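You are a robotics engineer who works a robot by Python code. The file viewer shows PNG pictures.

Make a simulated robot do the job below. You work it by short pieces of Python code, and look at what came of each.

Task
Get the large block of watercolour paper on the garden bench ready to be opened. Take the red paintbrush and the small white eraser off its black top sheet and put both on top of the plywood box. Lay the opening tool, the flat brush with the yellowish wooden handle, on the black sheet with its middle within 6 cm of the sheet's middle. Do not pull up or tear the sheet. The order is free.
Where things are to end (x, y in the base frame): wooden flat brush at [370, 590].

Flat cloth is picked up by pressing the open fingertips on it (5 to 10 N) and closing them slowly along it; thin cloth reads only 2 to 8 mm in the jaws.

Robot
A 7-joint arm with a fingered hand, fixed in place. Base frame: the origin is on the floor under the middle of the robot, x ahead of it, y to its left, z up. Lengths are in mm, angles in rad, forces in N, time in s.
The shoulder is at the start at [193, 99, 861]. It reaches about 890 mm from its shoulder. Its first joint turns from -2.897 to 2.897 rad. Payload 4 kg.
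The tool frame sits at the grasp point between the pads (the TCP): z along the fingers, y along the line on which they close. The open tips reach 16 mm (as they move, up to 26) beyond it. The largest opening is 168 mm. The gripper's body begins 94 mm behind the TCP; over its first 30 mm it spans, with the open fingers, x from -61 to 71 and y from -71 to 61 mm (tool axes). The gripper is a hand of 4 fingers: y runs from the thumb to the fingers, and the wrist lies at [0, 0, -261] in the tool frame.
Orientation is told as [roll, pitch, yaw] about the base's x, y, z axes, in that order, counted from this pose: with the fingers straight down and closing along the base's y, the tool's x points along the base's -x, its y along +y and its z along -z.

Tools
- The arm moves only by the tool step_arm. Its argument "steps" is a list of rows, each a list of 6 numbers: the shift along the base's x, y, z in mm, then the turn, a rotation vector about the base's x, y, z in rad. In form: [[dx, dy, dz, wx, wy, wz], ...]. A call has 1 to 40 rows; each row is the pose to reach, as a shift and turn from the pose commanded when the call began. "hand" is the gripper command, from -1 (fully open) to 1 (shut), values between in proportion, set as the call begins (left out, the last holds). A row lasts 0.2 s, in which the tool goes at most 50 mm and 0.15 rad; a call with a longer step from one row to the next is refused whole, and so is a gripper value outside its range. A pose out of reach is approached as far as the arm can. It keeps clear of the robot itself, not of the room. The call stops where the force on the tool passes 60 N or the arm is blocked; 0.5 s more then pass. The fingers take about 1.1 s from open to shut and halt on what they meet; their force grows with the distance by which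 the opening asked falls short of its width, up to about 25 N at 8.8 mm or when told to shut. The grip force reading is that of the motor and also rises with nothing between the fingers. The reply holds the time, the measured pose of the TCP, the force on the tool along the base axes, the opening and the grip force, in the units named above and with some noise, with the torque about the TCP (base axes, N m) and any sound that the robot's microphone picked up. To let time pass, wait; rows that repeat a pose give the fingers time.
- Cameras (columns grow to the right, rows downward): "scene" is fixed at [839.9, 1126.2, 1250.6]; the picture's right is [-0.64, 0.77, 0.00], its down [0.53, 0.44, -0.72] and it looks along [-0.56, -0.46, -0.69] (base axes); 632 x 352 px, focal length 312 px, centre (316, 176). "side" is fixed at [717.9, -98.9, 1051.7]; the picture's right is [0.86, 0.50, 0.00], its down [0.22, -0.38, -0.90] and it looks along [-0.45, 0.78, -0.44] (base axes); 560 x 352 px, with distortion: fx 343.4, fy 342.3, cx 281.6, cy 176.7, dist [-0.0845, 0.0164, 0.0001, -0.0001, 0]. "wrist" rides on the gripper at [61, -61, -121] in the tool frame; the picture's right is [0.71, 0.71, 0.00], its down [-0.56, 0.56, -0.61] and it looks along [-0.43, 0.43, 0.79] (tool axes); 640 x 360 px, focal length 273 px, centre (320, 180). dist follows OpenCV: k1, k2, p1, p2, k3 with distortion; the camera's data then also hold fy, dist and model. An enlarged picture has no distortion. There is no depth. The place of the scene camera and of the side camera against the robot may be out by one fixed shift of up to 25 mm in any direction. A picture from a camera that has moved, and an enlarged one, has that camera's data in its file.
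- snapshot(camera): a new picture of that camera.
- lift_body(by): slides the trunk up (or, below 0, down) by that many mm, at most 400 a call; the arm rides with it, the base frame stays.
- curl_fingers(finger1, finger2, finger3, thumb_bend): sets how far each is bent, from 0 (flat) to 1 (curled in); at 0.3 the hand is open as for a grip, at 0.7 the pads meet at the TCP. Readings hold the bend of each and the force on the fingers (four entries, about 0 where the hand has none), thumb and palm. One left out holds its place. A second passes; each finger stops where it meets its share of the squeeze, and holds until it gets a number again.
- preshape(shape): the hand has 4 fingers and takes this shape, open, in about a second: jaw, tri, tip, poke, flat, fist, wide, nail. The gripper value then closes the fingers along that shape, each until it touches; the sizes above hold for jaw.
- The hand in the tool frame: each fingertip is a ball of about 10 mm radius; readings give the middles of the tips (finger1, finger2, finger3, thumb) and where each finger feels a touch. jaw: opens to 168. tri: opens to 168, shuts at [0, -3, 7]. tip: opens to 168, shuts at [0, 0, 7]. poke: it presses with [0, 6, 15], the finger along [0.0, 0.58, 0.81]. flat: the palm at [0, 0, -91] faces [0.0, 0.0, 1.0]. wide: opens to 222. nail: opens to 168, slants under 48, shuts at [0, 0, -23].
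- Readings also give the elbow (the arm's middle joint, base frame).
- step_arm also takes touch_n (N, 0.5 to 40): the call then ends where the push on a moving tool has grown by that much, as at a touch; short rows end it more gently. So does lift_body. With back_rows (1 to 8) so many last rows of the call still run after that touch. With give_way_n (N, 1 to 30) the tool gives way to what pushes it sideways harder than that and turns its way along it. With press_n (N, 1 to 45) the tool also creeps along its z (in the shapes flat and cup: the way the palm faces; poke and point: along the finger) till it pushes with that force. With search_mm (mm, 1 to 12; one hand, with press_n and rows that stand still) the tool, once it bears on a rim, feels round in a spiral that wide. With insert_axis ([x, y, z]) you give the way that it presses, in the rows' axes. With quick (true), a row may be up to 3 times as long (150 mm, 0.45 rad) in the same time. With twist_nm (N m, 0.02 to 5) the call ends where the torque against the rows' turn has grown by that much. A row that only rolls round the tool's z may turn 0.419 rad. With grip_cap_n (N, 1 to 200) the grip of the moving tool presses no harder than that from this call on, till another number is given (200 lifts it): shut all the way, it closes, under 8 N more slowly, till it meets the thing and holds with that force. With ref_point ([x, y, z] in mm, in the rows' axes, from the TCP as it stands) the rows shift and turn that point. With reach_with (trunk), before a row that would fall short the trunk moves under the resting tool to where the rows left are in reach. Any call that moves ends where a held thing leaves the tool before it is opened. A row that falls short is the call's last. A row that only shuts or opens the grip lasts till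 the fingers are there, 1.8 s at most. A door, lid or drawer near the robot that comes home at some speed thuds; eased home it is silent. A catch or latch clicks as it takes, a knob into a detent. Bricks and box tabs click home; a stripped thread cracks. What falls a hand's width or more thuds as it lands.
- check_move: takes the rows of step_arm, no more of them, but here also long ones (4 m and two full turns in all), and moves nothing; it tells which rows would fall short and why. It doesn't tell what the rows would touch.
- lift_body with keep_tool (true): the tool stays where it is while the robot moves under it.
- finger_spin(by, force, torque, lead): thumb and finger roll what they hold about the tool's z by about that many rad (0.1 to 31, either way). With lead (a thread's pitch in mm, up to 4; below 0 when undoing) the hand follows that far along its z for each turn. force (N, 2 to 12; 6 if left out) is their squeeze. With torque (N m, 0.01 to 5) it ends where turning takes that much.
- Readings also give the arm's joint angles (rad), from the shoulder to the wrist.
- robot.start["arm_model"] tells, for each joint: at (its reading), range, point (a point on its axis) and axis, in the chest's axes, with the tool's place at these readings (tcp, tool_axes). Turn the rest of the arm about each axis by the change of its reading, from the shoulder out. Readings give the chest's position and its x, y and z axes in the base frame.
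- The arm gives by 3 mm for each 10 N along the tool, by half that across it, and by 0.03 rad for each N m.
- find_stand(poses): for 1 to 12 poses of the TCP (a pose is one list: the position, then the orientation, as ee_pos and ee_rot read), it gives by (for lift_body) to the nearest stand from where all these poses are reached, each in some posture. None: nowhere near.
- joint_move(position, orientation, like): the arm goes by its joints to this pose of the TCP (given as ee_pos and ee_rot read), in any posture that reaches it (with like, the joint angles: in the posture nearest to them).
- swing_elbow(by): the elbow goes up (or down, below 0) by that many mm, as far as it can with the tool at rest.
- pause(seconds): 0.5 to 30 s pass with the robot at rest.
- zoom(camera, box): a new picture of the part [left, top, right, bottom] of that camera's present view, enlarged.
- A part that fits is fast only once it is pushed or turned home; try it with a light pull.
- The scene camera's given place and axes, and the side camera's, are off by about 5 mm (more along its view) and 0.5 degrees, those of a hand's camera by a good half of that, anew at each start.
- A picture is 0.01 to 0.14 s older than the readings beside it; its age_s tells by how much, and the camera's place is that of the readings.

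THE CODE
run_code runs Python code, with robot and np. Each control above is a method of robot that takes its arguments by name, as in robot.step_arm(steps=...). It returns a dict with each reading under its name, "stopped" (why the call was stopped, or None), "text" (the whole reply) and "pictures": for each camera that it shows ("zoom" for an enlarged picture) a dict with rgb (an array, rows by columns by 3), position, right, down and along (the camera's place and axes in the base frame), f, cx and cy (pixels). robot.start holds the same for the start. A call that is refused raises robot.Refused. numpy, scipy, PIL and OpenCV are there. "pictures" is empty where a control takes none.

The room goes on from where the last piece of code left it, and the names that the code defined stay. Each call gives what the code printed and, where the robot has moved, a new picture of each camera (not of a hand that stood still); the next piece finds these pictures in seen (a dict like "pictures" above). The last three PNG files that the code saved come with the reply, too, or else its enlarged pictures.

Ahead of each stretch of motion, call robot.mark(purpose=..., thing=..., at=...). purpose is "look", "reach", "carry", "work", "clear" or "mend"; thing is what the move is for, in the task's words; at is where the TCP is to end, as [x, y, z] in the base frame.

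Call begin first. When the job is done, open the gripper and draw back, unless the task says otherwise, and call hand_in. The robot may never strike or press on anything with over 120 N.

Request:
begin()

```text
The code runs in /workdir/runs/start0.
time_s: 0.0
ee_pos: [205.5, 431.0, 851.4]
ee_rot: [-0.001, 0.0, 0.001]
ft_force: [0.0, 0.1, -0.1]
moment: [0.02, 0.0, -0.01]
finger_gap: 168.0
grasp_force: 0.1
shape: jaw
bend: [0.3, 0.3, 0.3, 0.3]
finger forces: [0.0, 0.0, 0.0, 0.0, 0.0, 0.0]
fingertips: [[93.2, 0.3, 6.6], [0.0, 92.4, 7.7], [-93.5, 0.1, 7.1], [-0.5, -93.7, 6.9]]
joint angles: [-0.641, -0.895, 0.079, 1.92, 0.0, 1.143, -0.037]
elbow: [196.8, 156.5, 1201.2]
trunk travel left (down, up): [-425.0, 165.0]
chest position: [-0.1, 0.5, 941.2]
chest axes: [[1.0, -0.0004, 0.0], [0.0004, 1.0, -0.0002], [0.0, 0.0002, 1.0]]
at 0 s; pictures: scene, wrist, side
```

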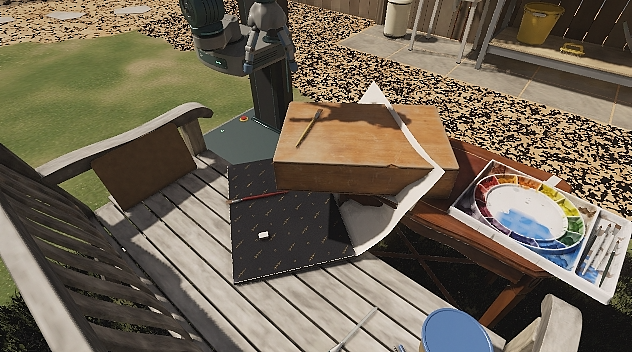

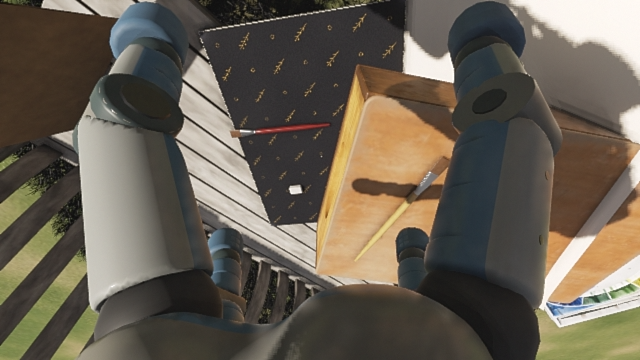

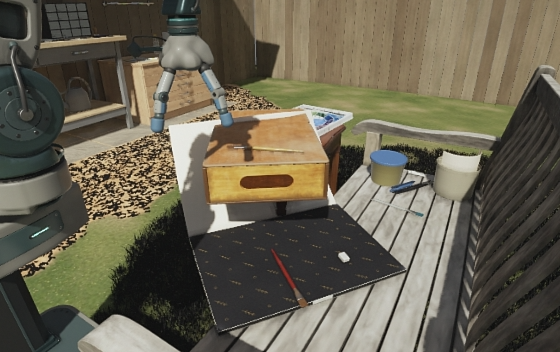

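```python
import numpy as np, cv2
from PIL import Image
print(robot.start.keys())
for k,v in robot.start['pictures'].items():
    print(k,{a:(b if a!='rgb' else b.shape) for a,b in v.items()})
print(robot.start['arm_model'])
Z={}
Z['sc1']=robot.zoom(camera='scene',box=[200,150,380,300])['pictures']['zoom']
Z['sd1']=robot.zoom(camera='side',box=[180,190,420,340])['pictures']['zoom']
Z['w1']=robot.zoom(camera='wrist',box=[190,0,470,280])['pictures']['zoom']
for k,v in Z.items():
    print(k,{a:(b if a!='rgb' else b.shape) for a,b in v.items()})
    Image.fromarray(v['rgb']).save(k+'.png')
```

```text
dict_keys(['stopped', 'text', 'time_s', 'ee_pos', 'ee_rot', 'ft_force', 'moment', 'finger_gap', 'grasp_force', 'shape', 'bend', 'finger forces', 'fingertips', 'joint angles', 'elbow', 'trunk travel left (down, up)', 'chest position', 'chest axes', 'pictures', 'arm_model'])
scene {'position': array([ 839.9, 1126.2, 1250.6]), 'right': array([-0.6356,  0.772 ,  0.    ]), 'down': array([ 0.5322,  0.4382, -0.7244]), 'along': array([-0.5593, -0.4604, -0.6894]), 'f': 311.9, 'cx': 316.0, 'cy': 176.0, 'age_s': 0.042, 'rgb': (352, 632, 3)}
wrist {'position': array([143.1, 370.8, 972.3]), 'right': array([-0.7064,  0.7078, -0.0011]), 'down': array([0.5584, 0.5582, 0.6137]), 'along': array([ 0.435 ,  0.4329, -0.7895]), 'f': 272.7, 'cx': 320.0, 'cy': 180.0, 'age_s': 0.048, 'rgb': (360, 640, 3)}
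side {'position': array([ 717.9,  -98.9, 1051.7]), 'right': array([0.865 , 0.5017, 0.    ]), 'down': array([ 0.219 , -0.3775, -0.8997]), 'along': array([-0.4514,  0.7783, -0.4364]), 'f': 343.4, 'cx': 281.6, 'cy': 176.7, 'fy': 342.3, 'dist': array([-0.0845,  0.0164,  0.0001, -0.0001,  0.    ]), 'model': 'radial', 'age_s': 0.03, 'rgb': (352, 560, 3)}
{'at': [-0.63984, -0.89466, 0.07819, 1.92039, -0.00017, 1.14302, -0.03595], 'range': [[-2.86234, 2.86234], [-2.35619, 2.35619], [-1.46608, 2.05949], [0.03491, 2.56563], [-1.46608, 1.46608], [-2.00713, 2.00713], [-3.00197, 3.00197]], 'point': [[60.0, -0.1, -159.7], [193.2, 98.9, -79.7], [193.2, 98.9, 0.1], [195.2, 155.2, 258.8], [202.8, 362.4, 203.8], [205.2, 430.5, 172.7], [205.2, 430.5, 102.7]], 'axis': [[0.0, 0.0002, -1.0], [0.0, 0.0002, -1.0], [-0.9993, 0.0363, 0.0], [-0.9993, 0.0363, 0.0], [-0.0151, -0.4144, -0.91], [-0.9993, 0.0362, 0.0001], [-0.0001, 0.0002, -1.0]], 'slides': [False, False, False, False, False, False, False], 'tcp': [205.2, 430.6, -88.1], 'tool_axes': [[-1.0, 0.0003, 0.0001], [0.0003, 1.0, 0.0002], [-0.0001, 0.0002, -1.0]]}
sc1 {'position': array([ 839.9, 1126.2, 1250.6]), 'right': array([-0.6356,  0.772 ,  0.    ]), 'down': array([ 0.5322,  0.4382, -0.7244]), 'along': array([-0.5593, -0.4604, -0.6894]), 'f': 731.9, 'cx': 377.0, 'cy': 61.0, 'age_s': 0.042, 'rgb': (352, 632, 3)}
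sd1 {'position': array([ 717.9,  -98.9, 1051.7]), 'right': array([0.865 , 0.5017, 0.    ]), 'down': array([ 0.219 , -0.3775, -0.8997]), 'along': array([-0.4514,  0.7783, -0.4364]), 'f': 770.5, 'cx': 236.4, 'cy': -30.0, 'age_s': 0.03, 'rgb': (350, 560, 3)}
w1 {'position': array([143.1, 370.8, 972.3]), 'right': array([-0.7064,  0.7078, -0.0011]), 'down': array([0.5584, 0.5582, 0.6137]), 'along': array([ 0.435 ,  0.4329, -0.7895]), 'f': 350.6, 'cx': 307.1, 'cy': 231.4, 'age_s': 0.048, 'rgb': (360, 640, 3)}
at 0 s; pictures: sc1.png, sd1.png, w1.png
```

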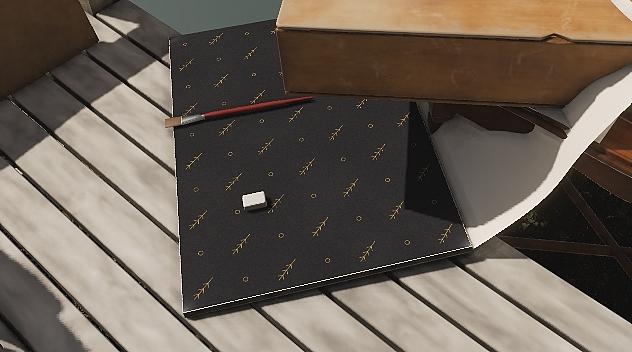

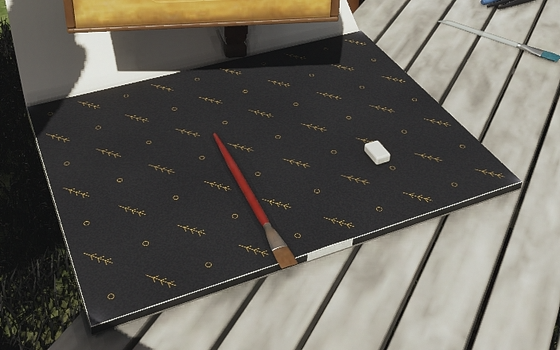

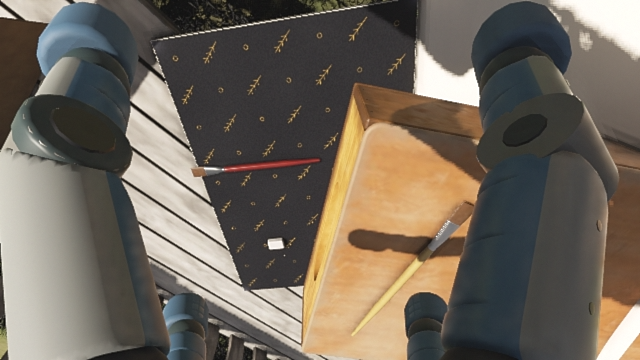

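```python
def zoom(cam,box,name,scale=2):
    v=robot.zoom(camera=cam,box=box)['pictures']['zoom']
    Z[name]=v
    im=Image.fromarray(v['rgb']); im=im.resize((im.width*scale,im.height*scale),Image.LANCZOS); im.save(name+'.png')
    print(name,{a:(b if a!='rgb' else b.shape) for a,b in v.items() if a in('f','cx','cy','rgb')})
    return v
zoom('scene',[260,80,476,200],'sc2')
zoom('side',[180,100,360,213],'sd2')
zoom('wrist',[300,130,560,276],'w2');
```

```text
sc2 {'f': 912.5, 'cx': 163.9, 'cy': 281.3, 'rgb': (352, 632, 3)}
sd2 {'f': 1049.6, 'cx': 316.1, 'cy': 237.7, 'rgb': (350, 560, 3)}
w2 {'f': 671.2, 'cx': 49.2, 'cy': 123.4, 'rgb': (360, 640, 3)}
at 0 s; pictures: sc2.png, sd2.png, w2.png
```

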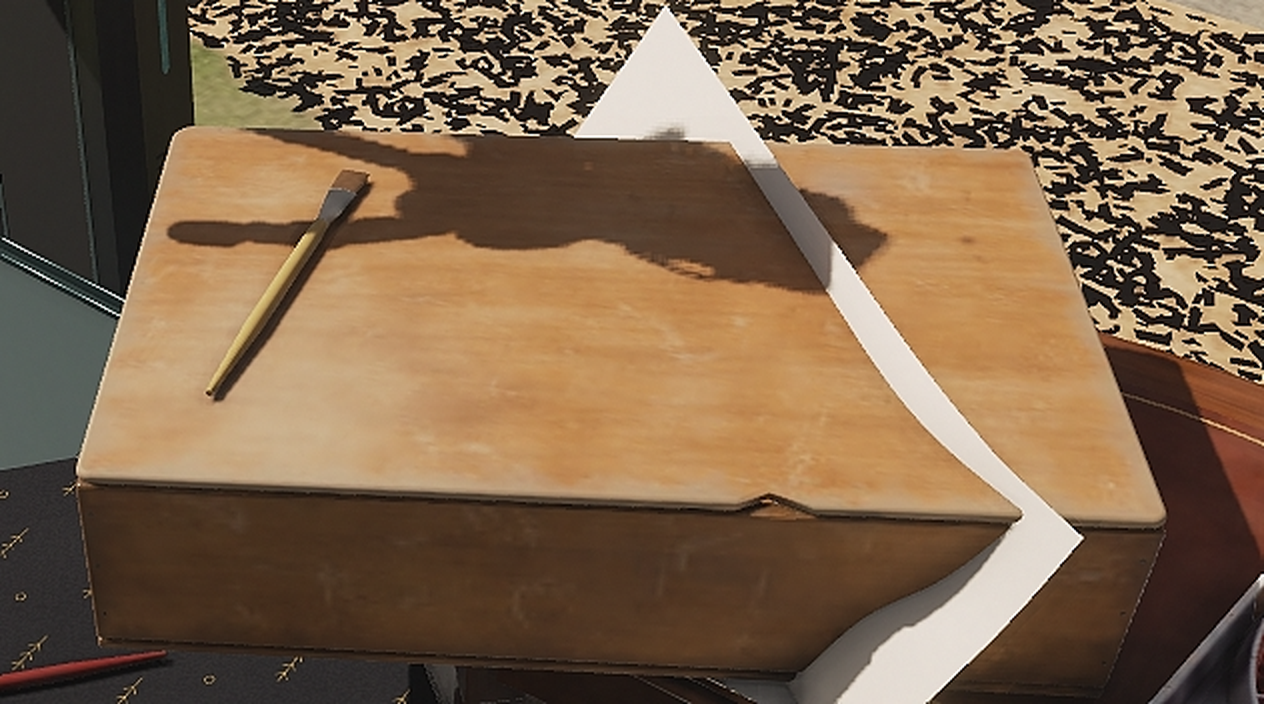

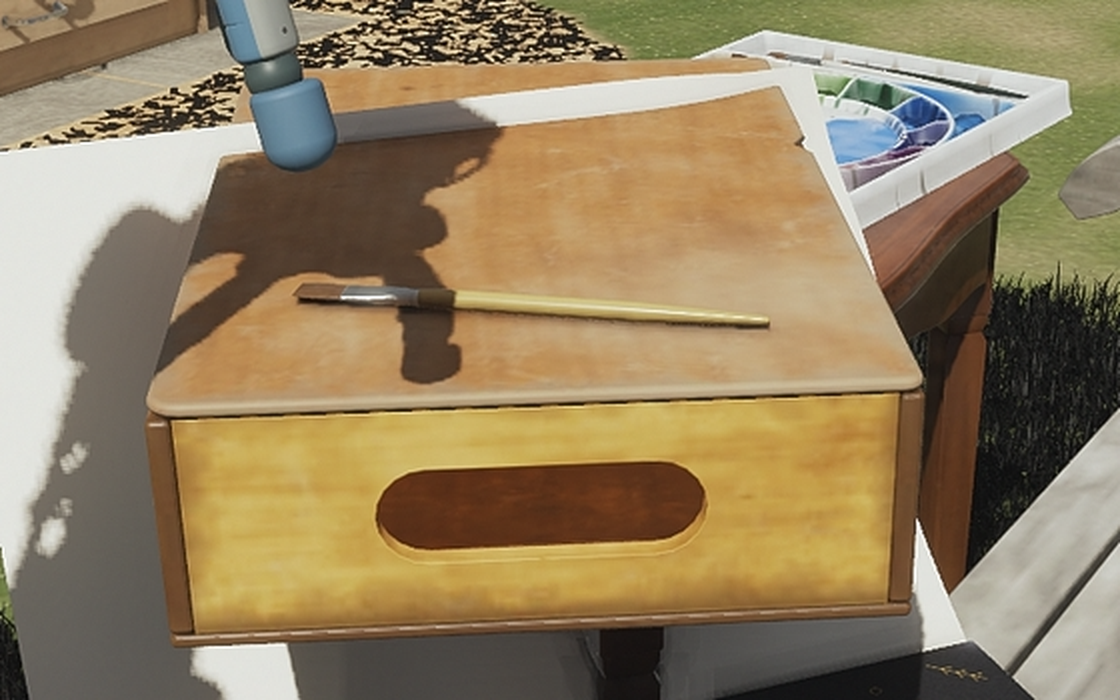

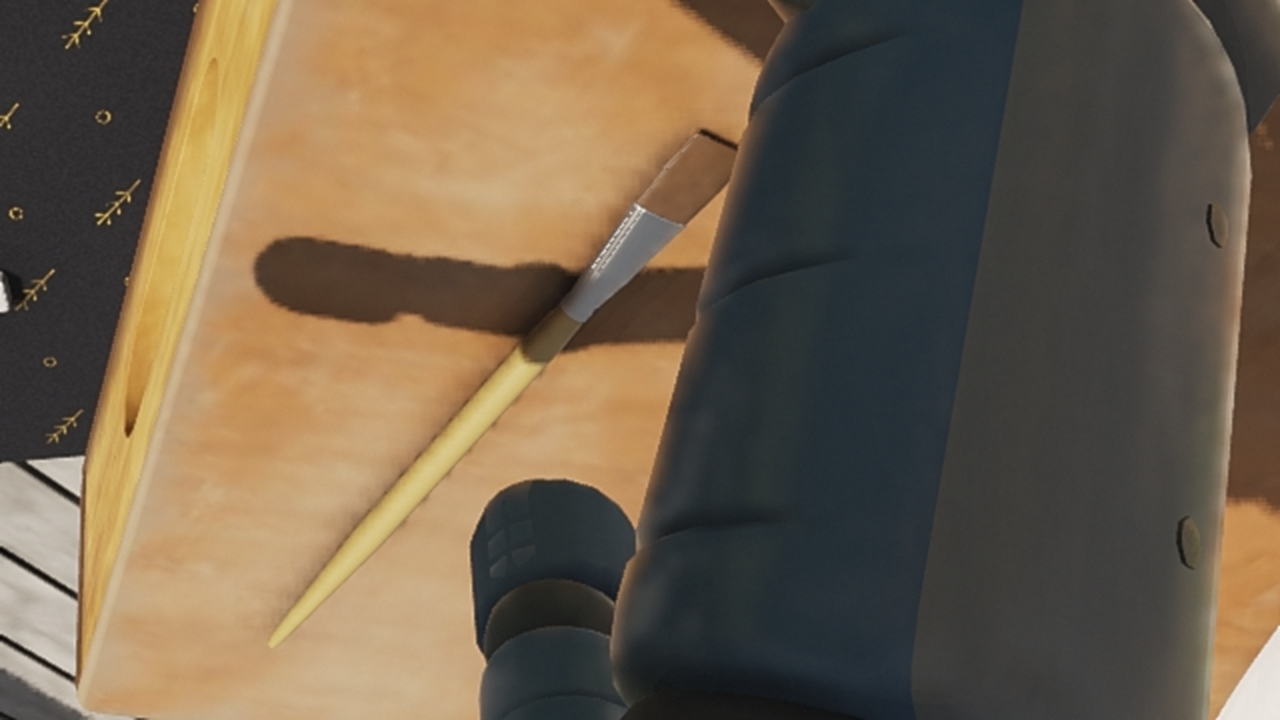

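```python
zoom('scene',[210,180,318,240+0],'sc3')
zoom('side',[255,235,375,310],'sd3')
zoom('wrist',[215,110,375,200],'w3');
```

```text
sc3 {'f': 1825.1, 'cx': 620.3, 'cy': -23.0, 'rgb': (352, 632, 3)}
sd3 {'f': 1548.0, 'cx': 125.9, 'cy': -264.4, 'rgb': (350, 560, 3)}
w3 {'f': 1090.6, 'cx': 420.0, 'cy': 280.0, 'rgb': (360, 640, 3)}
at 0 s; pictures: sc3.png, sd3.png, w3.png
```

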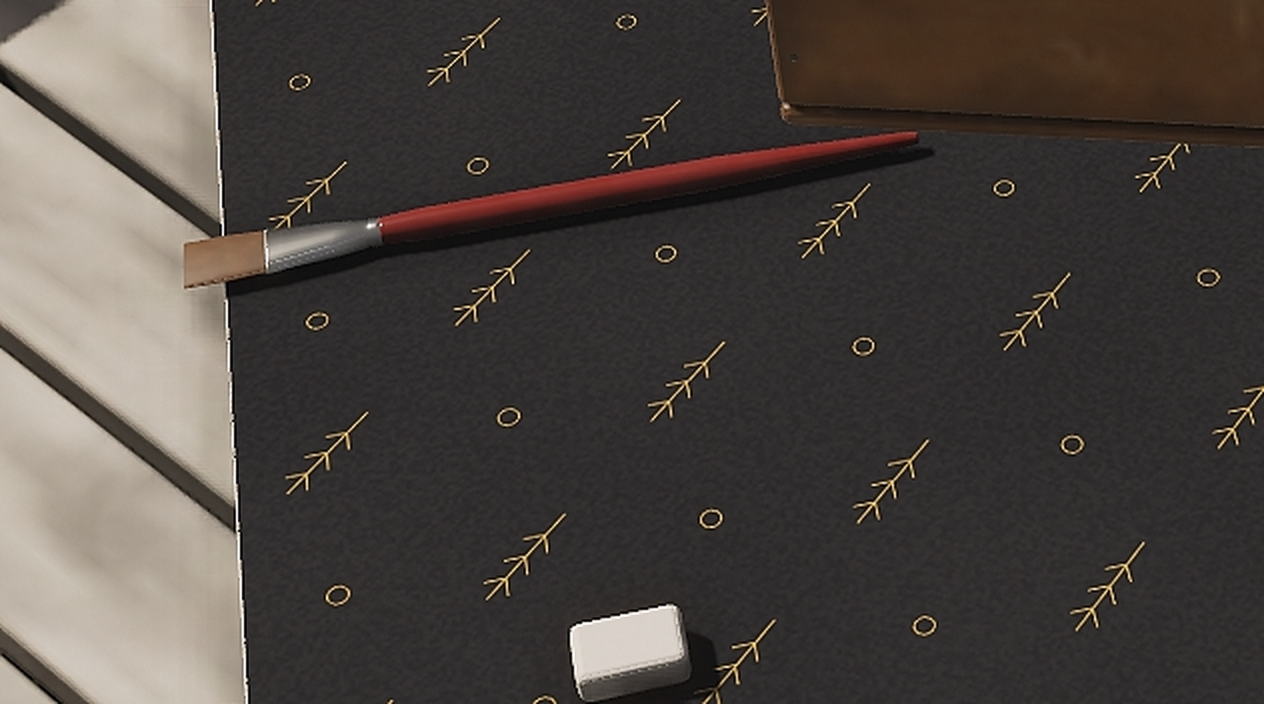

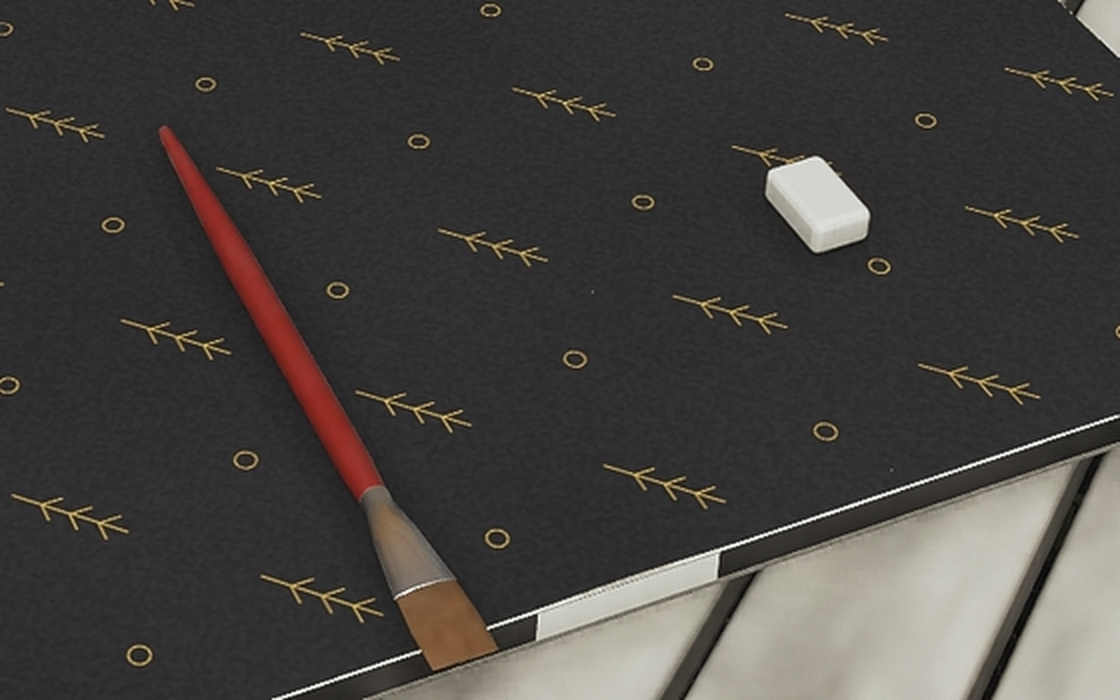

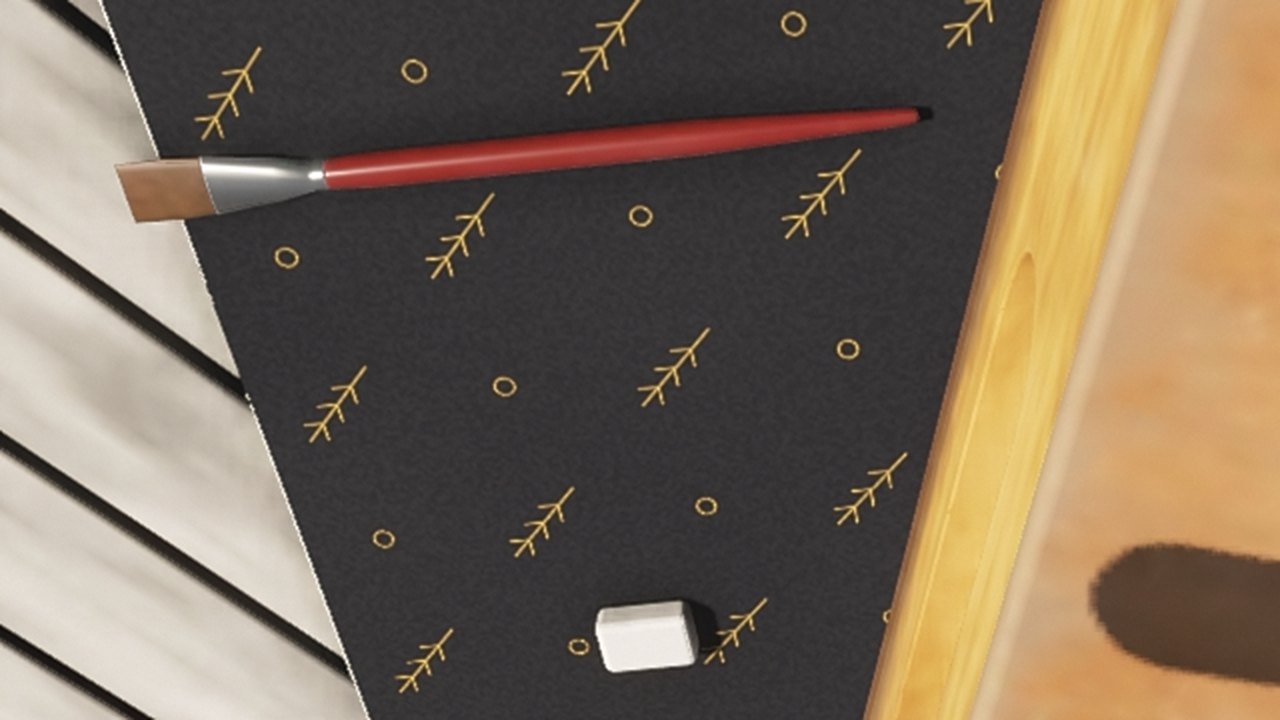

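```python
from scipy.optimize import least_squares
from scipy.spatial.transform import Rotation as Rot
def ray(v,u,w):
    d=v['along']+v['right']*(u-v['cx'])/v['f']+v['down']*(w-v['cy'])/v['f']
    return np.array(v['position'],float),d/np.linalg.norm(d)
def tri(rays):
    A=np.zeros((3,3));b=np.zeros(3)
    for o,d in rays:
        M=np.eye(3)-np.outer(d,d);A+=M;b+=M@o
    p=np.linalg.solve(A,b)
    return p,[round(float(np.linalg.norm(np.cross(p-o,d))),1) for o,d in rays]
obs={
'c1':[('sc3',317,321),('w3',287,258),('sd3',497,538)],
'c2':[('sc3',666,254),('w3',640,216),('sd3',338,290)],
'c3':[('sc3',509,417),('w3',505,386),('sd3',575,359)],
'c4':[('sc3',863,347),('w3',848,349),('sd3',419,142)],
'c5':[('sc3',711,519),('w3',706,506),('sd3',643,202)],
'c6':[('sc3',338,595),('w3',384,539),('sd3',825,432)],
'c7':[('sc3',478,166),('w3',414,71),('sd3',245,460)],
'c9':[('sc3',627,22),('w3',793,24),('sd3',113,225)],
'rtip':[('sc3',918,136),('w3',918,115),('sd3',164,128)],
'rfer':[('sc3',381,231),('w3',326,174),('sd3',371,493)],
'rbr':[('sc3',266,252),('w3',209,185),('sd3',426,589)],
'rend':[('sc3',184,265),('w3',125,194),('sd3',466,662)],
'er':[('sc3',628,642),('w3',647,640),('sd3',819,192)],
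'wtip':[('sc2',210,393),('w2',272,645),('sd2',768,322)],
'wfer':[('sc2',325,219),('w2',572,313),('sd2',418,297)],
'wbr':[('sc2',342,191),('w2',660,215),('sd2',342,294)],
'A':[('sc1',169*2,40*2),('sd1',91*2,328*2),('w1',152*2,40*2)],
'B':[('sc1',183*2,313*2),('sd1',522*2,182*2),('w1',244*2,290*2)],
'C':[('sc1',472*2,247*2),('sd1',360*2,32*2)],
'b1':[('sc2',78,474),('sd2',922,378),('w2',82,702)],
'b2':[('sc2',178,127),('sd2',148,403),('w1',368*2,122*2)],
'b3':[('sc2',1166,520),('sd2',770,58)],
'b1low':[('sc2',100,643),('sd2',910,612)],
}
for k,o in obs.items():
    p,e=tri([ray(Z[n],u/2,w/2) for n,u,w in o]); print(k,p.round(1),e)
```

```text
c1 [468.6 473.5 436.7] [2.9, 5.7, 6.4]
c2 [386.9 534.4 439.7] [2.7, 5.2, 6.3]
c3 [458.  544.4 438.1] [2.8, 4.8, 5.6]
c4 [376.5 605.2 441.2] [2.8, 4.6, 5.8]
c5 [447.6 615.3 439.7] [2.8, 4.2, 5.2]
c6 [529.3 554.4 436.5] [3.0, 4.7, 5.3]
c7 [397.4 463.4 438. ] [2.7, 5.9, 6.9]
c9 [329.  498.8 468.5] [27.2, 28.8, 5.2]
rtip [309.2 564.  447.8] [2.8, 5.0, 6.4]
rfer [435.7 464.8 442.8] [3.2, 5.4, 6.8]
rbr [462.5 444.2 440.9] [2.9, 5.7, 6.5]
rend [481.4 429.2 439.9] [2.5, 6.1, 6.6]
er [495.  634.1 449. ] [2.9, 3.0, 3.8]
wtip [351.9 654.  719.7] [2.6, 2.7, 3.2]
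wfer [208.6 602.1 721.5] [2.6, 5.0, 5.0]
wbr [178.  590.1 720.5] [3.2, 5.5, 6.4]
A [352.5 275.7 430.3] [3.6, 9.0, 7.1]
B [656.5 680.5 434. ] [3.2, 2.8, 2.6]
C [366.5 894.9 439.9] [2.9, 2.9]
b1 [426.4 643.1 712.5] [3.3, 2.1, 1.8]
b2 [175.3 467.6 713.3] [3.4, 7.0, 5.5]
b3 [ 158.3 1034.6  721.4] [1.2, 1.2]
b1low [427.7 642.9 603. ] [2.0, 2.0]
at 0 s; pictures: none, as the robot has not moved
```

```python
zoom('scene',[210,0,354,80],'sc4')
zoom('side',[120,50,264,140],'sd4')
zoom('scene',[200,20,520,200],'sc5')
r=robot.start
tips=np.array(r['fingertips']); R0=np.diag([-1,1,-1.])
for t in tips:
    P=np.array(r['ee_pos'])+R0@t
    out=[]
    for n in('sc4','sd4'):
        v=Z[n];d=P-v['position'];out.append((round(2*(v['cx']+v['f']*(d@v['right'])/(d@v['along']))),round(2*(v['cy']+v['f']*(d@v['down'])/(d@v['along'])))))
    print(P,out)
```

```text
sc4 {'f': 1368.8, 'cx': 465.2, 'cy': 772.4, 'rgb': (352, 632, 3)}
sd4 {'f': 1275.9, 'cx': 621.9, 'cy': 486.9, 'rgb': (350, 560, 3)}
sc5 {'f': 609.9, 'cx': 230.0, 'cy': 305.1, 'rgb': (352, 632, 3)}
[112.3 431.3 844.8] [(729, 463), (396, 492)]
[205.5 523.4 843.7] [(744, 624), (829, 468)]
[299.  431.1 844.3] [(346, 641), (888, 586)]
[206.  337.3 844.5] [(365, 478), (379, 625)]
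at 0 s; pictures: sc4.png, sd4.png, sc5.png
```

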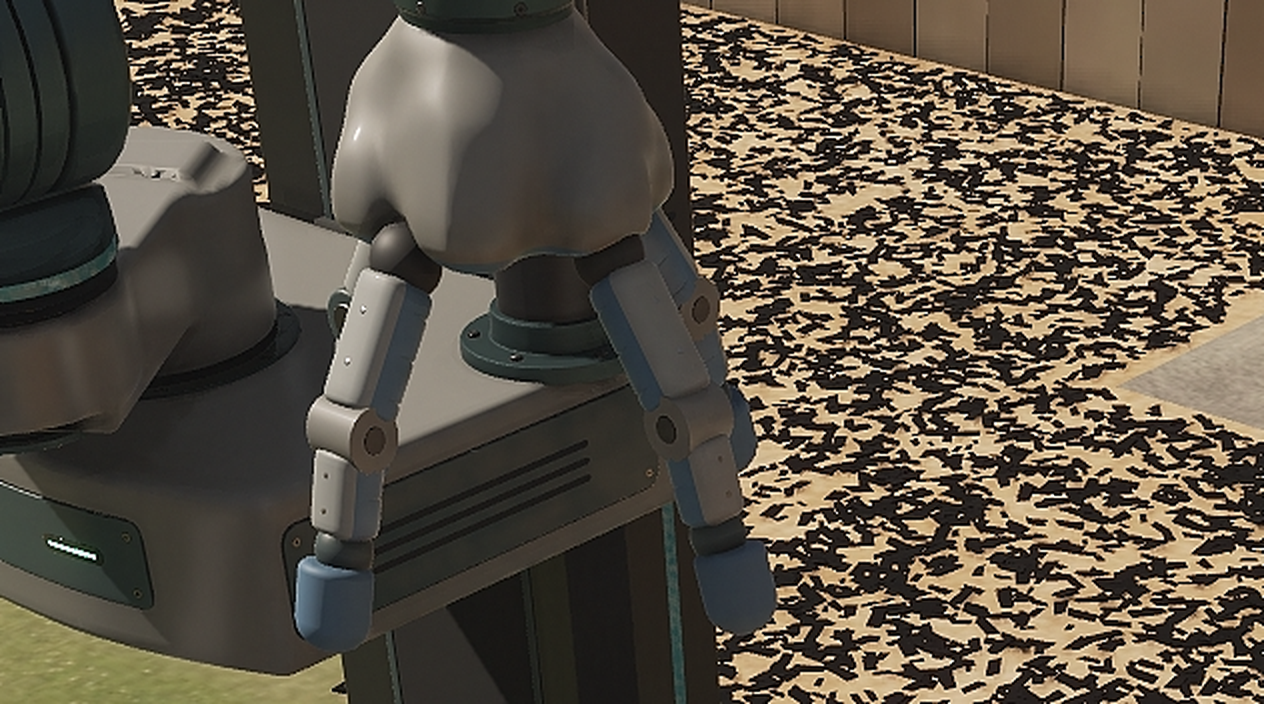

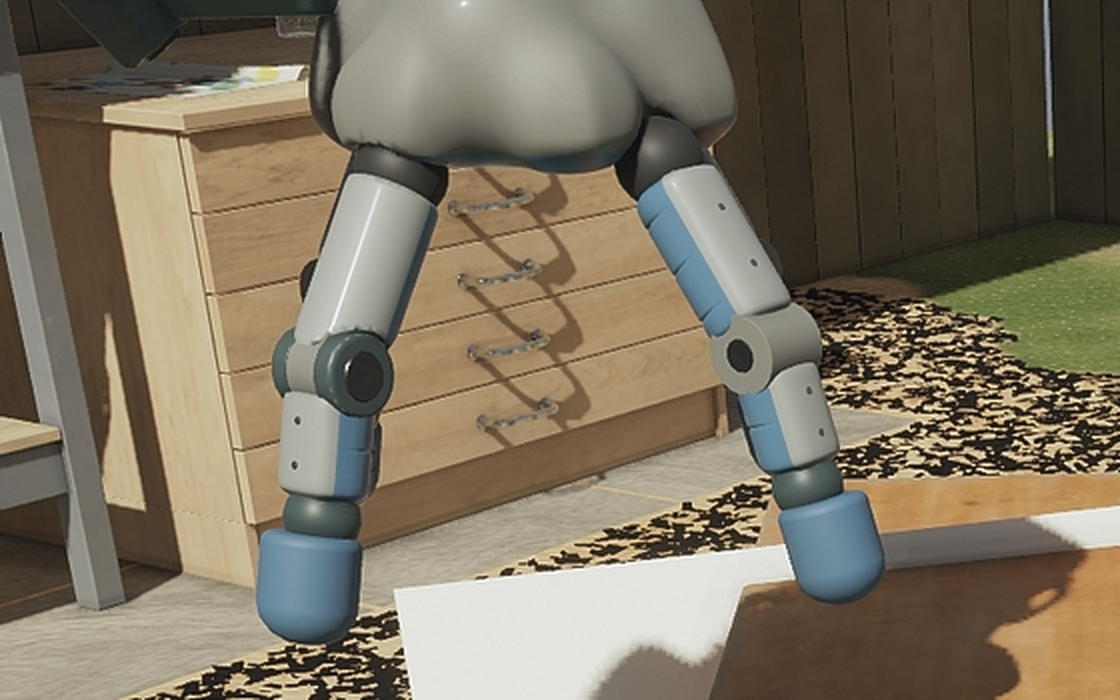

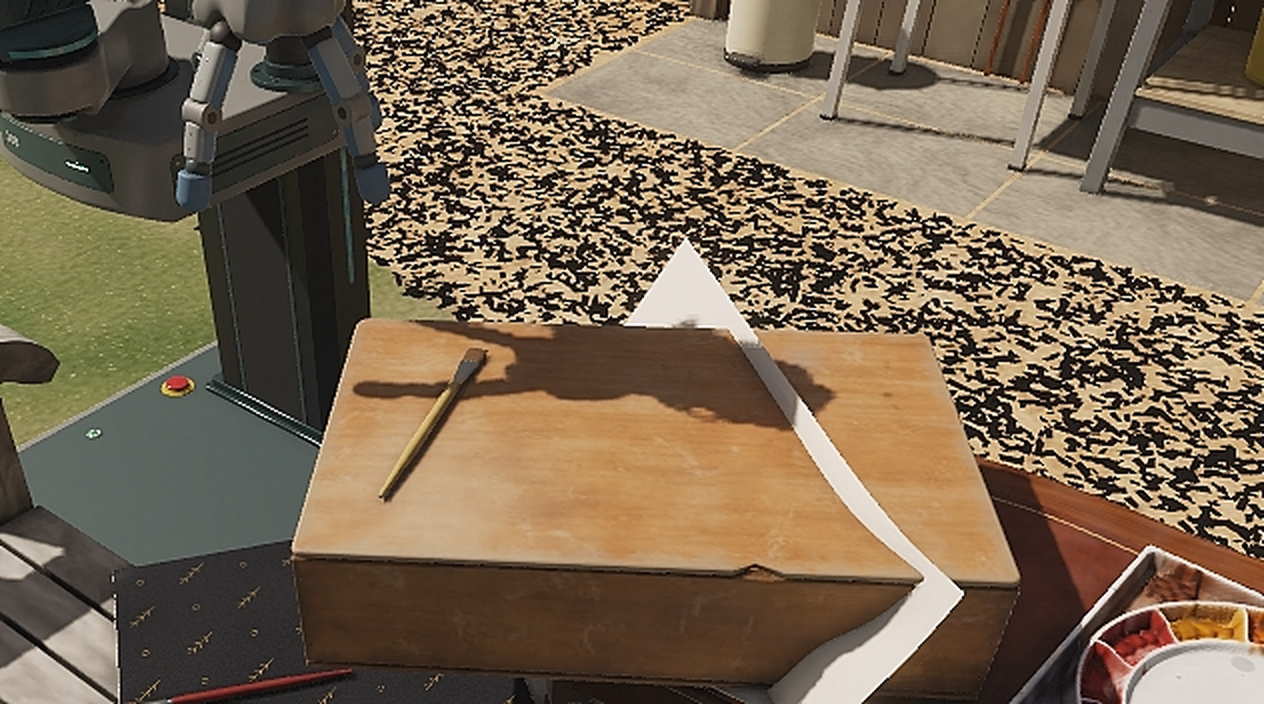

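```python
obs.pop('c9',None)
known={'f3':(np.array([299,431.1,844.3]),[('sc4',333,620),('sd4',839,565)]),
'f2':(np.array([205.5,523.4,843.7]),[('sc4',738,604)]),
'th':(np.array([206,337.3,844.5]),[('sd4',308,604)])}
def camof(n): return 0 if n.startswith('sc') else (1 if n.startswith('sd') else 2)
def corr(v,c,x):
    dp=x[3+6*c:6+6*c]+(x[0:3] if c<2 else 0); R=Rot.from_rotvec(x[6+6*c:9+6*c]).as_matrix()
    w=dict(v); w['position']=v['position']+dp
    for a in('right','down','along'): w[a]=R@v[a]
    return w
def proj(v,P):
    d=np.asarray(P)-v['position']; return np.array([v['cx']+v['f']*(d@v['right'])/(d@v['along']),v['cy']+v['f']*(d@v['down'])/(d@v['along'])])
names=list(obs)
P0=np.array([tri([ray(Z[n],u/2,w/2) for n,u,w in obs[k]])[0] for k in names])
sig={'A':2,'B':2,'C':2,'b1':5,'b2':5,'b3':8,'b1low':5,'er':3,'rend':2,'wfer':2,'wbr':2,'wtip':1.5}
def res(x):
    r=list(x[:3]/14)
    for c in range(3):
        r+=list(x[3+6*c:6+6*c]/(4 if c<2 else 2))+list(x[6+6*c:9+6*c]/(0.006 if c<2 else 0.0035))
    P=x[21:].reshape(-1,3)
    for k,p in zip(names,P):
        for n,u,w in obs[k]:
            r+=list((proj(corr(Z[n],camof(n),x),p)-np.array([u,w])/2)/sig.get(k,1))
    for k,(p,o) in known.items():
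        for n,u,w in o: r+=list((proj(corr(Z[n],camof(n),x),p)-np.array([u,w])/2)/2.5)
    zs=np.array([p[2] for k,p in zip(names,P) if k[0]=='c' or k in 'ABC'])
    r+=list((zs-zs.mean())/1.0)
    return np.array(r)
s=least_squares(res,np.r_[np.zeros(21),P0.ravel()],x_scale='jac')
X=s.x; print(s.cost,X[:21].round(4))
PT=dict(zip(names,X[21:].reshape(-1,3)))
for k in names: print(k,PT[k].round(1))
cov=np.linalg.inv(s.jac.T@s.jac); print(np.sqrt(np.diag(cov))[21:].reshape(-1,3)[[0,12,13]])
```

```text
17.923088547547952 [ 5.4641e+00  1.1896e+01 -7.1914e+00 -6.4360e-01 -1.9447e+00 -2.1669e+00
 -7.3000e-03  1.6000e-03 -9.0000e-04  1.0896e+00  2.9158e+00  1.5799e+00
 -2.3000e-03 -3.5000e-03  5.0000e-04 -1.2282e+00 -8.3950e-01 -5.1180e-01
 -8.0000e-04 -2.5000e-03 -9.0000e-04]
c1 [474.6 477.7 433.1]
c2 [392.9 539.2 434.8]
c3 [464.1 548.9 433.8]
c4 [382.5 610.4 435.5]
c5 [453.8 620.2 434.7]
c6 [535.5 558.7 432.9]
c7 [403.3 467.8 433.8]
rtip [314.8 569.1 442.3]
rfer [441.7 469.1 439. ]
rbr [468.4 448.4 437.3]
rend [487.4 433.3 436.5]
er [501.3 638.9 444.5]
wtip [358.8 662.2 713.9]
wfer [214.4 610.1 714.6]
wbr [182.9 598.7 713.7]
A [358.5 279.4 433.1]
B [663.1 684.6 433.5]
C [374.1 900.9 434.2]
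b1 [433.4 650.4 706.8]
b2 [179.9 473.9 706.6]
b3 [ 166.9 1042.   715.1]
b1low [435.5 650.8 599.5]
[[1.82471491 1.71264085 2.42899982]
 [1.57498406 1.78535662 1.50843441]
 [1.53220962 1.84000375 1.71148972]]
at 0 s; pictures: none, as the robot has not moved
```

```python
CAMI={'scene':0,'side':1,'wrist':2}
def onz(n,u,w,z,s=2):
    o,d=ray(corr(Z[n],camof(n),X),u/s,w/s); return o+d*(z-o[2])/d[2]
def tric(o,s=2): return tri([ray(corr(Z[n],camof(n),X),u/s,w/s) for n,u,w in o])
zoom('scene',[246,225,282,245],'sc6')
zoom('side',[326,246,362,268],'sd6')
zoom('wrist',[275,178,315,200],'w6')
for p in [(735,142),(830,290),(920,430),(1020,515),(1030,150),(1166,520),(78,474),(178,127)]: print(p,onz('sc2',*p,709).round())
print('flap',tric([('sc2',1083,538),('sd2',812,68)]),tric([('sc2',666,6),('sd4',395,590)]))
print('wend',onz('sc2',355,173,712),onz('sd2',299,292,712))
```

```text
sc6 {'f': 4990.1, 'cx': 1148.0, 'cy': -768.0, 'rgb': (352, 632, 3)}
sd6 {'f': 5015.3, 'cx': -639.6, 'cy': -1011.3, 'rgb': (350, 560, 3)}
w6 {'f': 4362.6, 'cx': 720.0, 'cy': 36.0, 'rgb': (360, 640, 3)}
(735, 142) [ -2. 733. 709.]
(830, 290) [ 94. 844. 709.]
(920, 430) [168. 930. 709.]
(1020, 515) [195. 990. 709.]
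(1030, 150) [-98. 866. 709.]
(1166, 520) [ 158. 1041.  709.]
(78, 474) [435. 651. 709.]
(178, 127) [183. 478. 709.]
flap (array([ 205.81933371, 1019.93935113,  719.12539539]), [1.0, 1.0]) (array([-98.15626887, 627.30407386, 720.73268046]), [0.2, 0.2])
wend [161.53299052 590.90304803 712.        ] [163.67066239 590.90609579 712.        ]
at 0 s; pictures: sc6.png, sd6.png, w6.png
```

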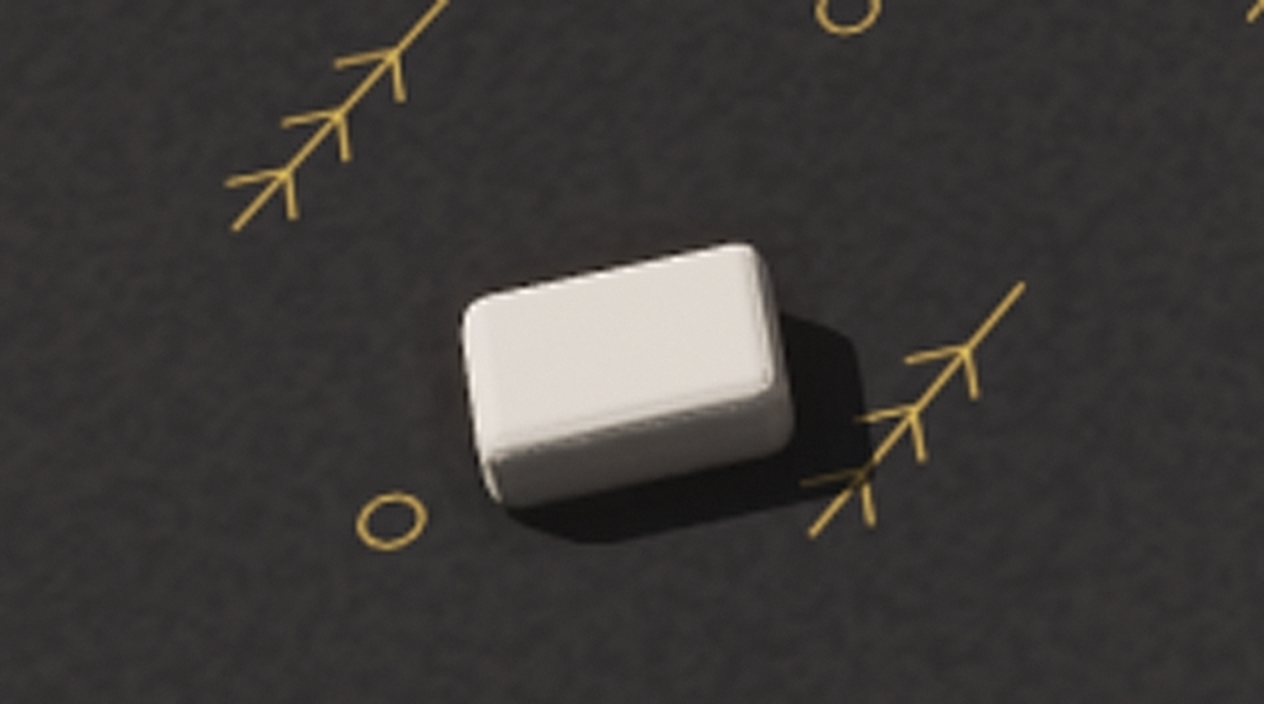

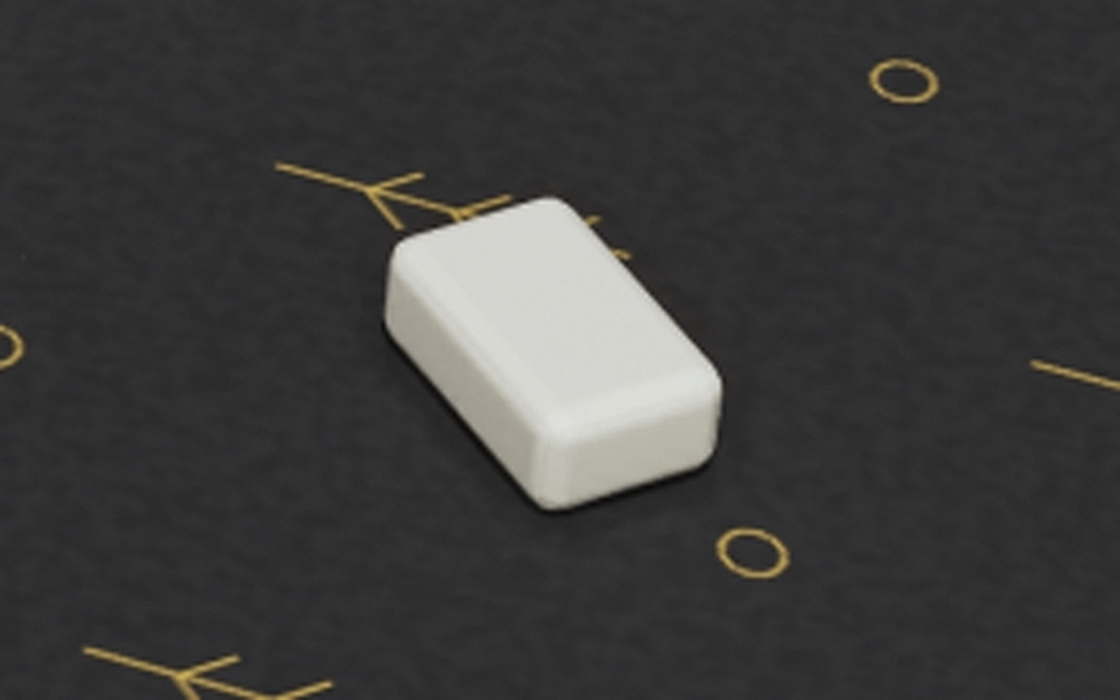

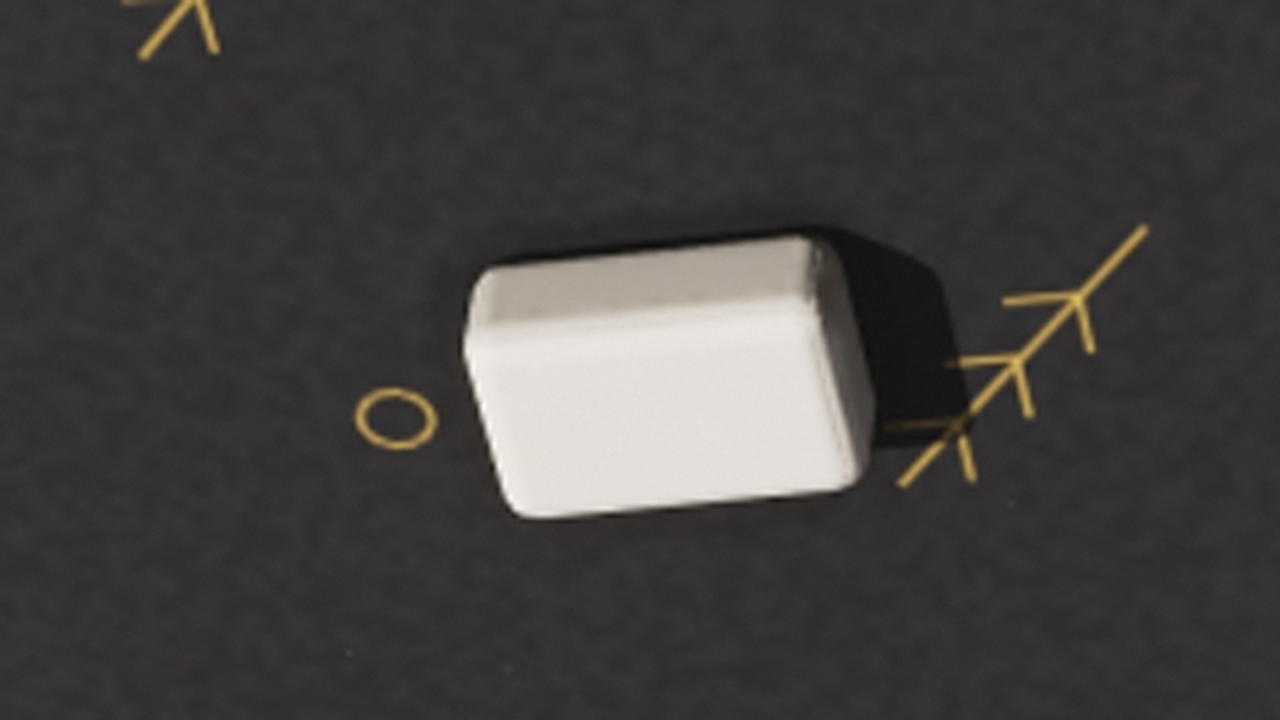

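```python
E={'nearR':[('sc6',463,303),('sd6',545,432),('w6',463,335)],
'farR':[('sc6',487,460),('sd6',725,380),('w6',513,520)],
'farL':[('sc6',778,390),('sd6',553,195),('w6',864,487)],
'nearL':[('sc6',752,240),('sd6',393,245),('w6',818,300)],
'circ':[('sc6',392,521),('sd6',753,553),('w6',396,419)]}
EP={k:tric(o) for k,o in E.items()}
for k,v in EP.items(): print(k,v[0].round(1),v[1])
am=robot.start['arm_model']
AT=np.array(am['at']);RNG=np.array(am['range']);PN=np.array(am['point']);AX=np.array(am['axis'])
def fk(q,chestz):
    R=np.eye(3);t=np.zeros(3);pts=[]
    for i in range(7):
        pts.append(R@PN[i]+t)
        Ri=Rot.from_rotvec(AX[i]/np.linalg.norm(AX[i])*(q[i]-AT[i])).as_matrix()
        t=t+R@(PN[i]-Ri@PN[i]);R=R@Ri
    c=np.array([0,0.4,chestz])
    return R@np.array(am['tcp'])+t+c,R@np.array(am['tool_axes']).T,np.array(pts)+c
print(fk(robot.start['joint angles'],941.2))
def Rm(yaw,tx=0,ty=0):
    # yaw deg; tilt about the tool's own y (ty) and x (tx)
    return Rot.from_euler('z',yaw,degrees=True).as_matrix()@R0@Rot.from_euler('yx',[ty,tx],degrees=True).as_matrix()
def rpy(R): return Rot.from_matrix(R@R0.T).as_euler('xyz')
def pose(p,R): return [float(a) for a in list(p)+list(rpy(R))]
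for nm,p,R in [('red',[410,494,421],Rm(-38)),('er vert',[501,639,421],Rm(-38)),('er tx15',[501,639,421],Rm(-38,tx=15)),('er tx-15',[501,639,421],Rm(-38,tx=-15)),('er tx-25',[501,639,421],Rm(-38,tx=-25)),('wood',[245,621,696],Rm(20)),('boxplace',[250,740,696],Rm(20))]:
    print(nm,R[:,2].round(2),robot.find_stand(poses=[pose(p,R)])['text'])
```

```text
nearR [507.2 623.1 444.6] [0.5, 0.4, 0.2]
farR [518.7 638.4 444.7] [0.2, 0.3, 0.1]
farL [495.7 655.  445.5] [0.2, 0.2, 0.2]
nearL [484.9 640.2 445.2] [0.2, 0.6, 0.5]
circ [525.2 630.  433.8] [0.1, 0.1, 0.2]
(array([204.62094359, 431.23999617, 852.93859914]), array([[-9.99997854e-01, -2.09531623e-03, -4.34392190e-05],
       [-2.09528738e-03,  9.99997849e-01, -2.02358922e-04],
       [ 4.38031258e-05, -2.02237468e-04, -1.00000000e+00]]), array([[6.00000000e+01, 3.00000000e-01, 7.81500000e+02],
       [1.93085052e+02, 9.94544453e+01, 8.61500031e+02],
       [1.93085028e+02, 9.94544453e+01, 9.41300031e+02],
       [1.95007790e+02, 1.55966783e+02, 1.19995431e+03],
       [2.02296194e+02, 3.63154846e+02, 1.14486724e+03],
       [2.04606322e+02, 4.31244876e+02, 1.11373862e+03],
       [2.04610300e+02, 4.31216721e+02, 1.04373862e+03]]))
red [ 0.  0. -1.] by: 0.0
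er vert [ 0.  0. -1.] by: None
er tx15 [-0.16 -0.2  -0.97] by: None
er tx-15 [ 0.16  0.2  -0.97] by: -200.0
er tx-25 [ 0.26  0.33 -0.91] by: -200.0
wood [ 0.  0. -1.] by: 100.0
boxplace [ 0.  0. -1.] by: None
at 0 s; pictures: scene, wrist, side
```

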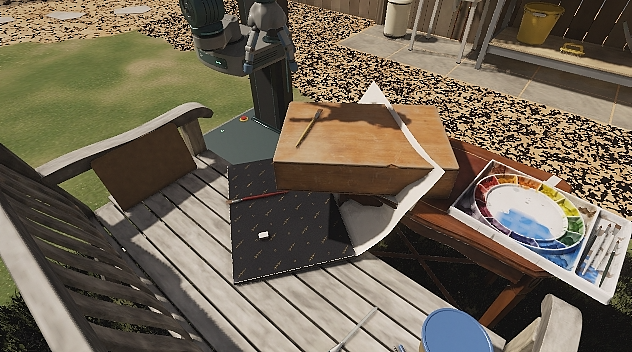

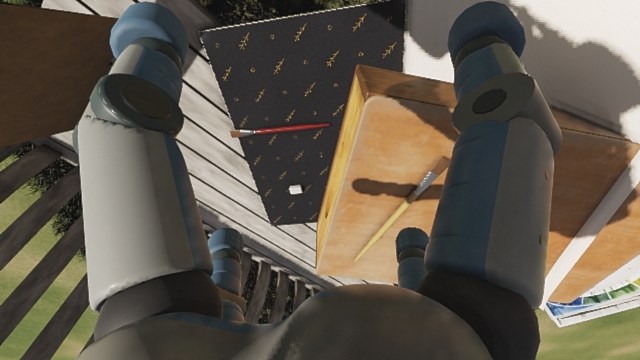

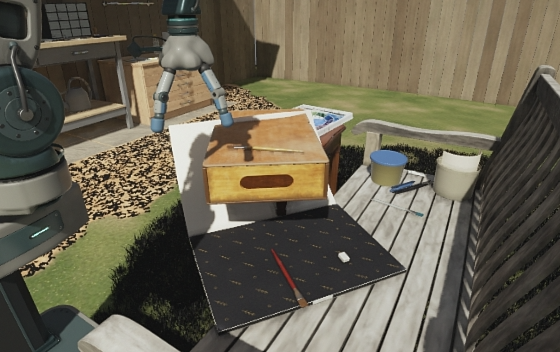

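```python
def ik(p,R,cz,q0):
    def f(q):
        t,Rq,_=fk(q,cz)
        return np.r_[t-p,300*Rot.from_matrix(Rq@R.T).as_rotvec(),2*(q-q0)]
    s=least_squares(f,np.clip(q0,RNG[:,0]+1e-3,RNG[:,1]-1e-3),bounds=(RNG[:,0],RNG[:,1]))
    return s.x,np.linalg.norm(s.fun[:6])
CP=np.array([205.5,431,851.4]);CR=R0.copy()
def row(p,R): return [float(a) for a in list(np.array(p)-CP)+list(Rot.from_matrix(R@CR.T).as_rotvec())]
q0=np.array(robot.start['joint angles'])
for nm,p,R in [('red',[410,494,421],Rm(-38)),('er',[501,639,421],Rm(53,ty=20)),('er',[501,639,421],Rm(53,ty=-20)),('wood',[245,621,696],Rm(20)),('wood t',[245,621,696],Rm(20,ty=15)),('wood t',[245,621,696],Rm(20,ty=-15)),('box',[250,550,696],Rm(20)),('box',[200,680,696],Rm(20))]:
    print(nm,R[:,2].round(2),robot.find_stand(poses=[pose(p,R)])['text'],'|',robot.check_move(steps=[row(p,R)])['text'])
    for cz in(941,):
        q,e=ik(np.array(p),R,cz,q0);print('   ',cz,q.round(2),round(e,1))
```

```text
red [ 0.  0. -1.] by: 0.0 | every row is in reach
fingertips at the last pose, as now bent (base frame): [[336.0, 551.0, 415.0], [467.0, 567.0, 415.0], [483.0, 436.0, 415.0], [352.0, 420.0, 415.0]]
    941 [-0.68 -0.38  1.58  0.99  0.    0.57  0.15] 0.1
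er [-0.21 -0.27 -0.94] by: None | would fall short: row 1 (row 1: the arm can't take that pose from this posture; short by 210.0 mm and 0.367 rad; no clear posture reaches the last pose from here; with reach_with the robot looks for a place from which the rows are in reach)
fingertips at the last pose, as now bent (base frame): [[447.0, 567.0, 448.0], [425.0, 693.0, 416.0], [552.0, 707.0, 384.0], [574.0, 581.0, 416.0]]
    941 [-0.96  0.    1.83  0.26 -0.02  1.08 -1.52] 151.0
er [ 0.21  0.27 -0.94] by: -200.0 | would fall short: row 1 (row 1: the arm can't take that pose from this posture; short by 46.0 mm and 0.087 rad; the last pose is in reach with the trunk moved by -100.0 mm; with reach_with the robot looks for a place from which the rows are in reach)
fingertips at the last pose, as now bent (base frame): [[450.0, 571.0, 384.0], [428.0, 697.0, 416.0], [555.0, 710.0, 448.0], [576.0, 585.0, 416.0]]
    941 [-0.97 -0.    1.94  0.26  0.02  0.54 -1.53] 31.2
wood [ 0.  0. -1.] by: 100.0 | every row is in reach
fingertips at the last pose, as now bent (base frame): [[157.0, 589.0, 690.0], [213.0, 708.0, 690.0], [332.0, 653.0, 690.0], [276.0, 533.0, 690.0]]
    941 [-0.88 -0.53  0.94  1.15  0.    1.05 -0.51] 0.1
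wood t [-0.24 -0.09 -0.97] by: 100.0 | would fall short: row 1 (row 1: the arm can't take that pose from this posture; short by 7.0 mm and 0.017 rad; the last pose is in reach with the trunk moved by -50.0 mm; with reach_with the robot looks for a place from which the rows are in reach)
fingertips at the last pose, as now bent (base frame): [[159.0, 589.0, 715.0], [211.0, 708.0, 691.0], [327.0, 651.0, 667.0], [275.0, 533.0, 691.0]]
    941 [-1.19  0.09  1.19  0.74 -0.8   1.32 -0.05] 4.0
wood t [ 0.24  0.09 -0.97] by: 0.0 | every row is in reach
fingertips at the last pose, as now bent (base frame): [[162.0, 591.0, 667.0], [215.0, 709.0, 691.0], [331.0, 652.0, 715.0], [278.0, 534.0, 691.0]]
    941 [-0.91 -0.68  0.84  1.37  0.36  0.8  -0.61] 0.0
box [ 0.  0. -1.] by: 0.0 | every row is in reach
fingertips at the last pose, as now bent (base frame): [[162.0, 518.0, 690.0], [218.0, 637.0, 690.0], [337.0, 582.0, 690.0], [281.0, 462.0, 690.0]]
    941 [-0.71 -0.72  0.74  1.53  0.    0.88 -0.49] 0.0
box [ 0.  0. -1.] by: 100.0 | every row is in reach
fingertips at the last pose, as now bent (base frame): [[112.0, 648.0, 690.0], [168.0, 767.0, 690.0], [287.0, 712.0, 690.0], [231.0, 592.0, 690.0]]
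    941 [-1.11 -0.33  1.13  0.78  0.    1.23 -0.47] 0.1
at 0 s; pictures: scene, wrist, side
```

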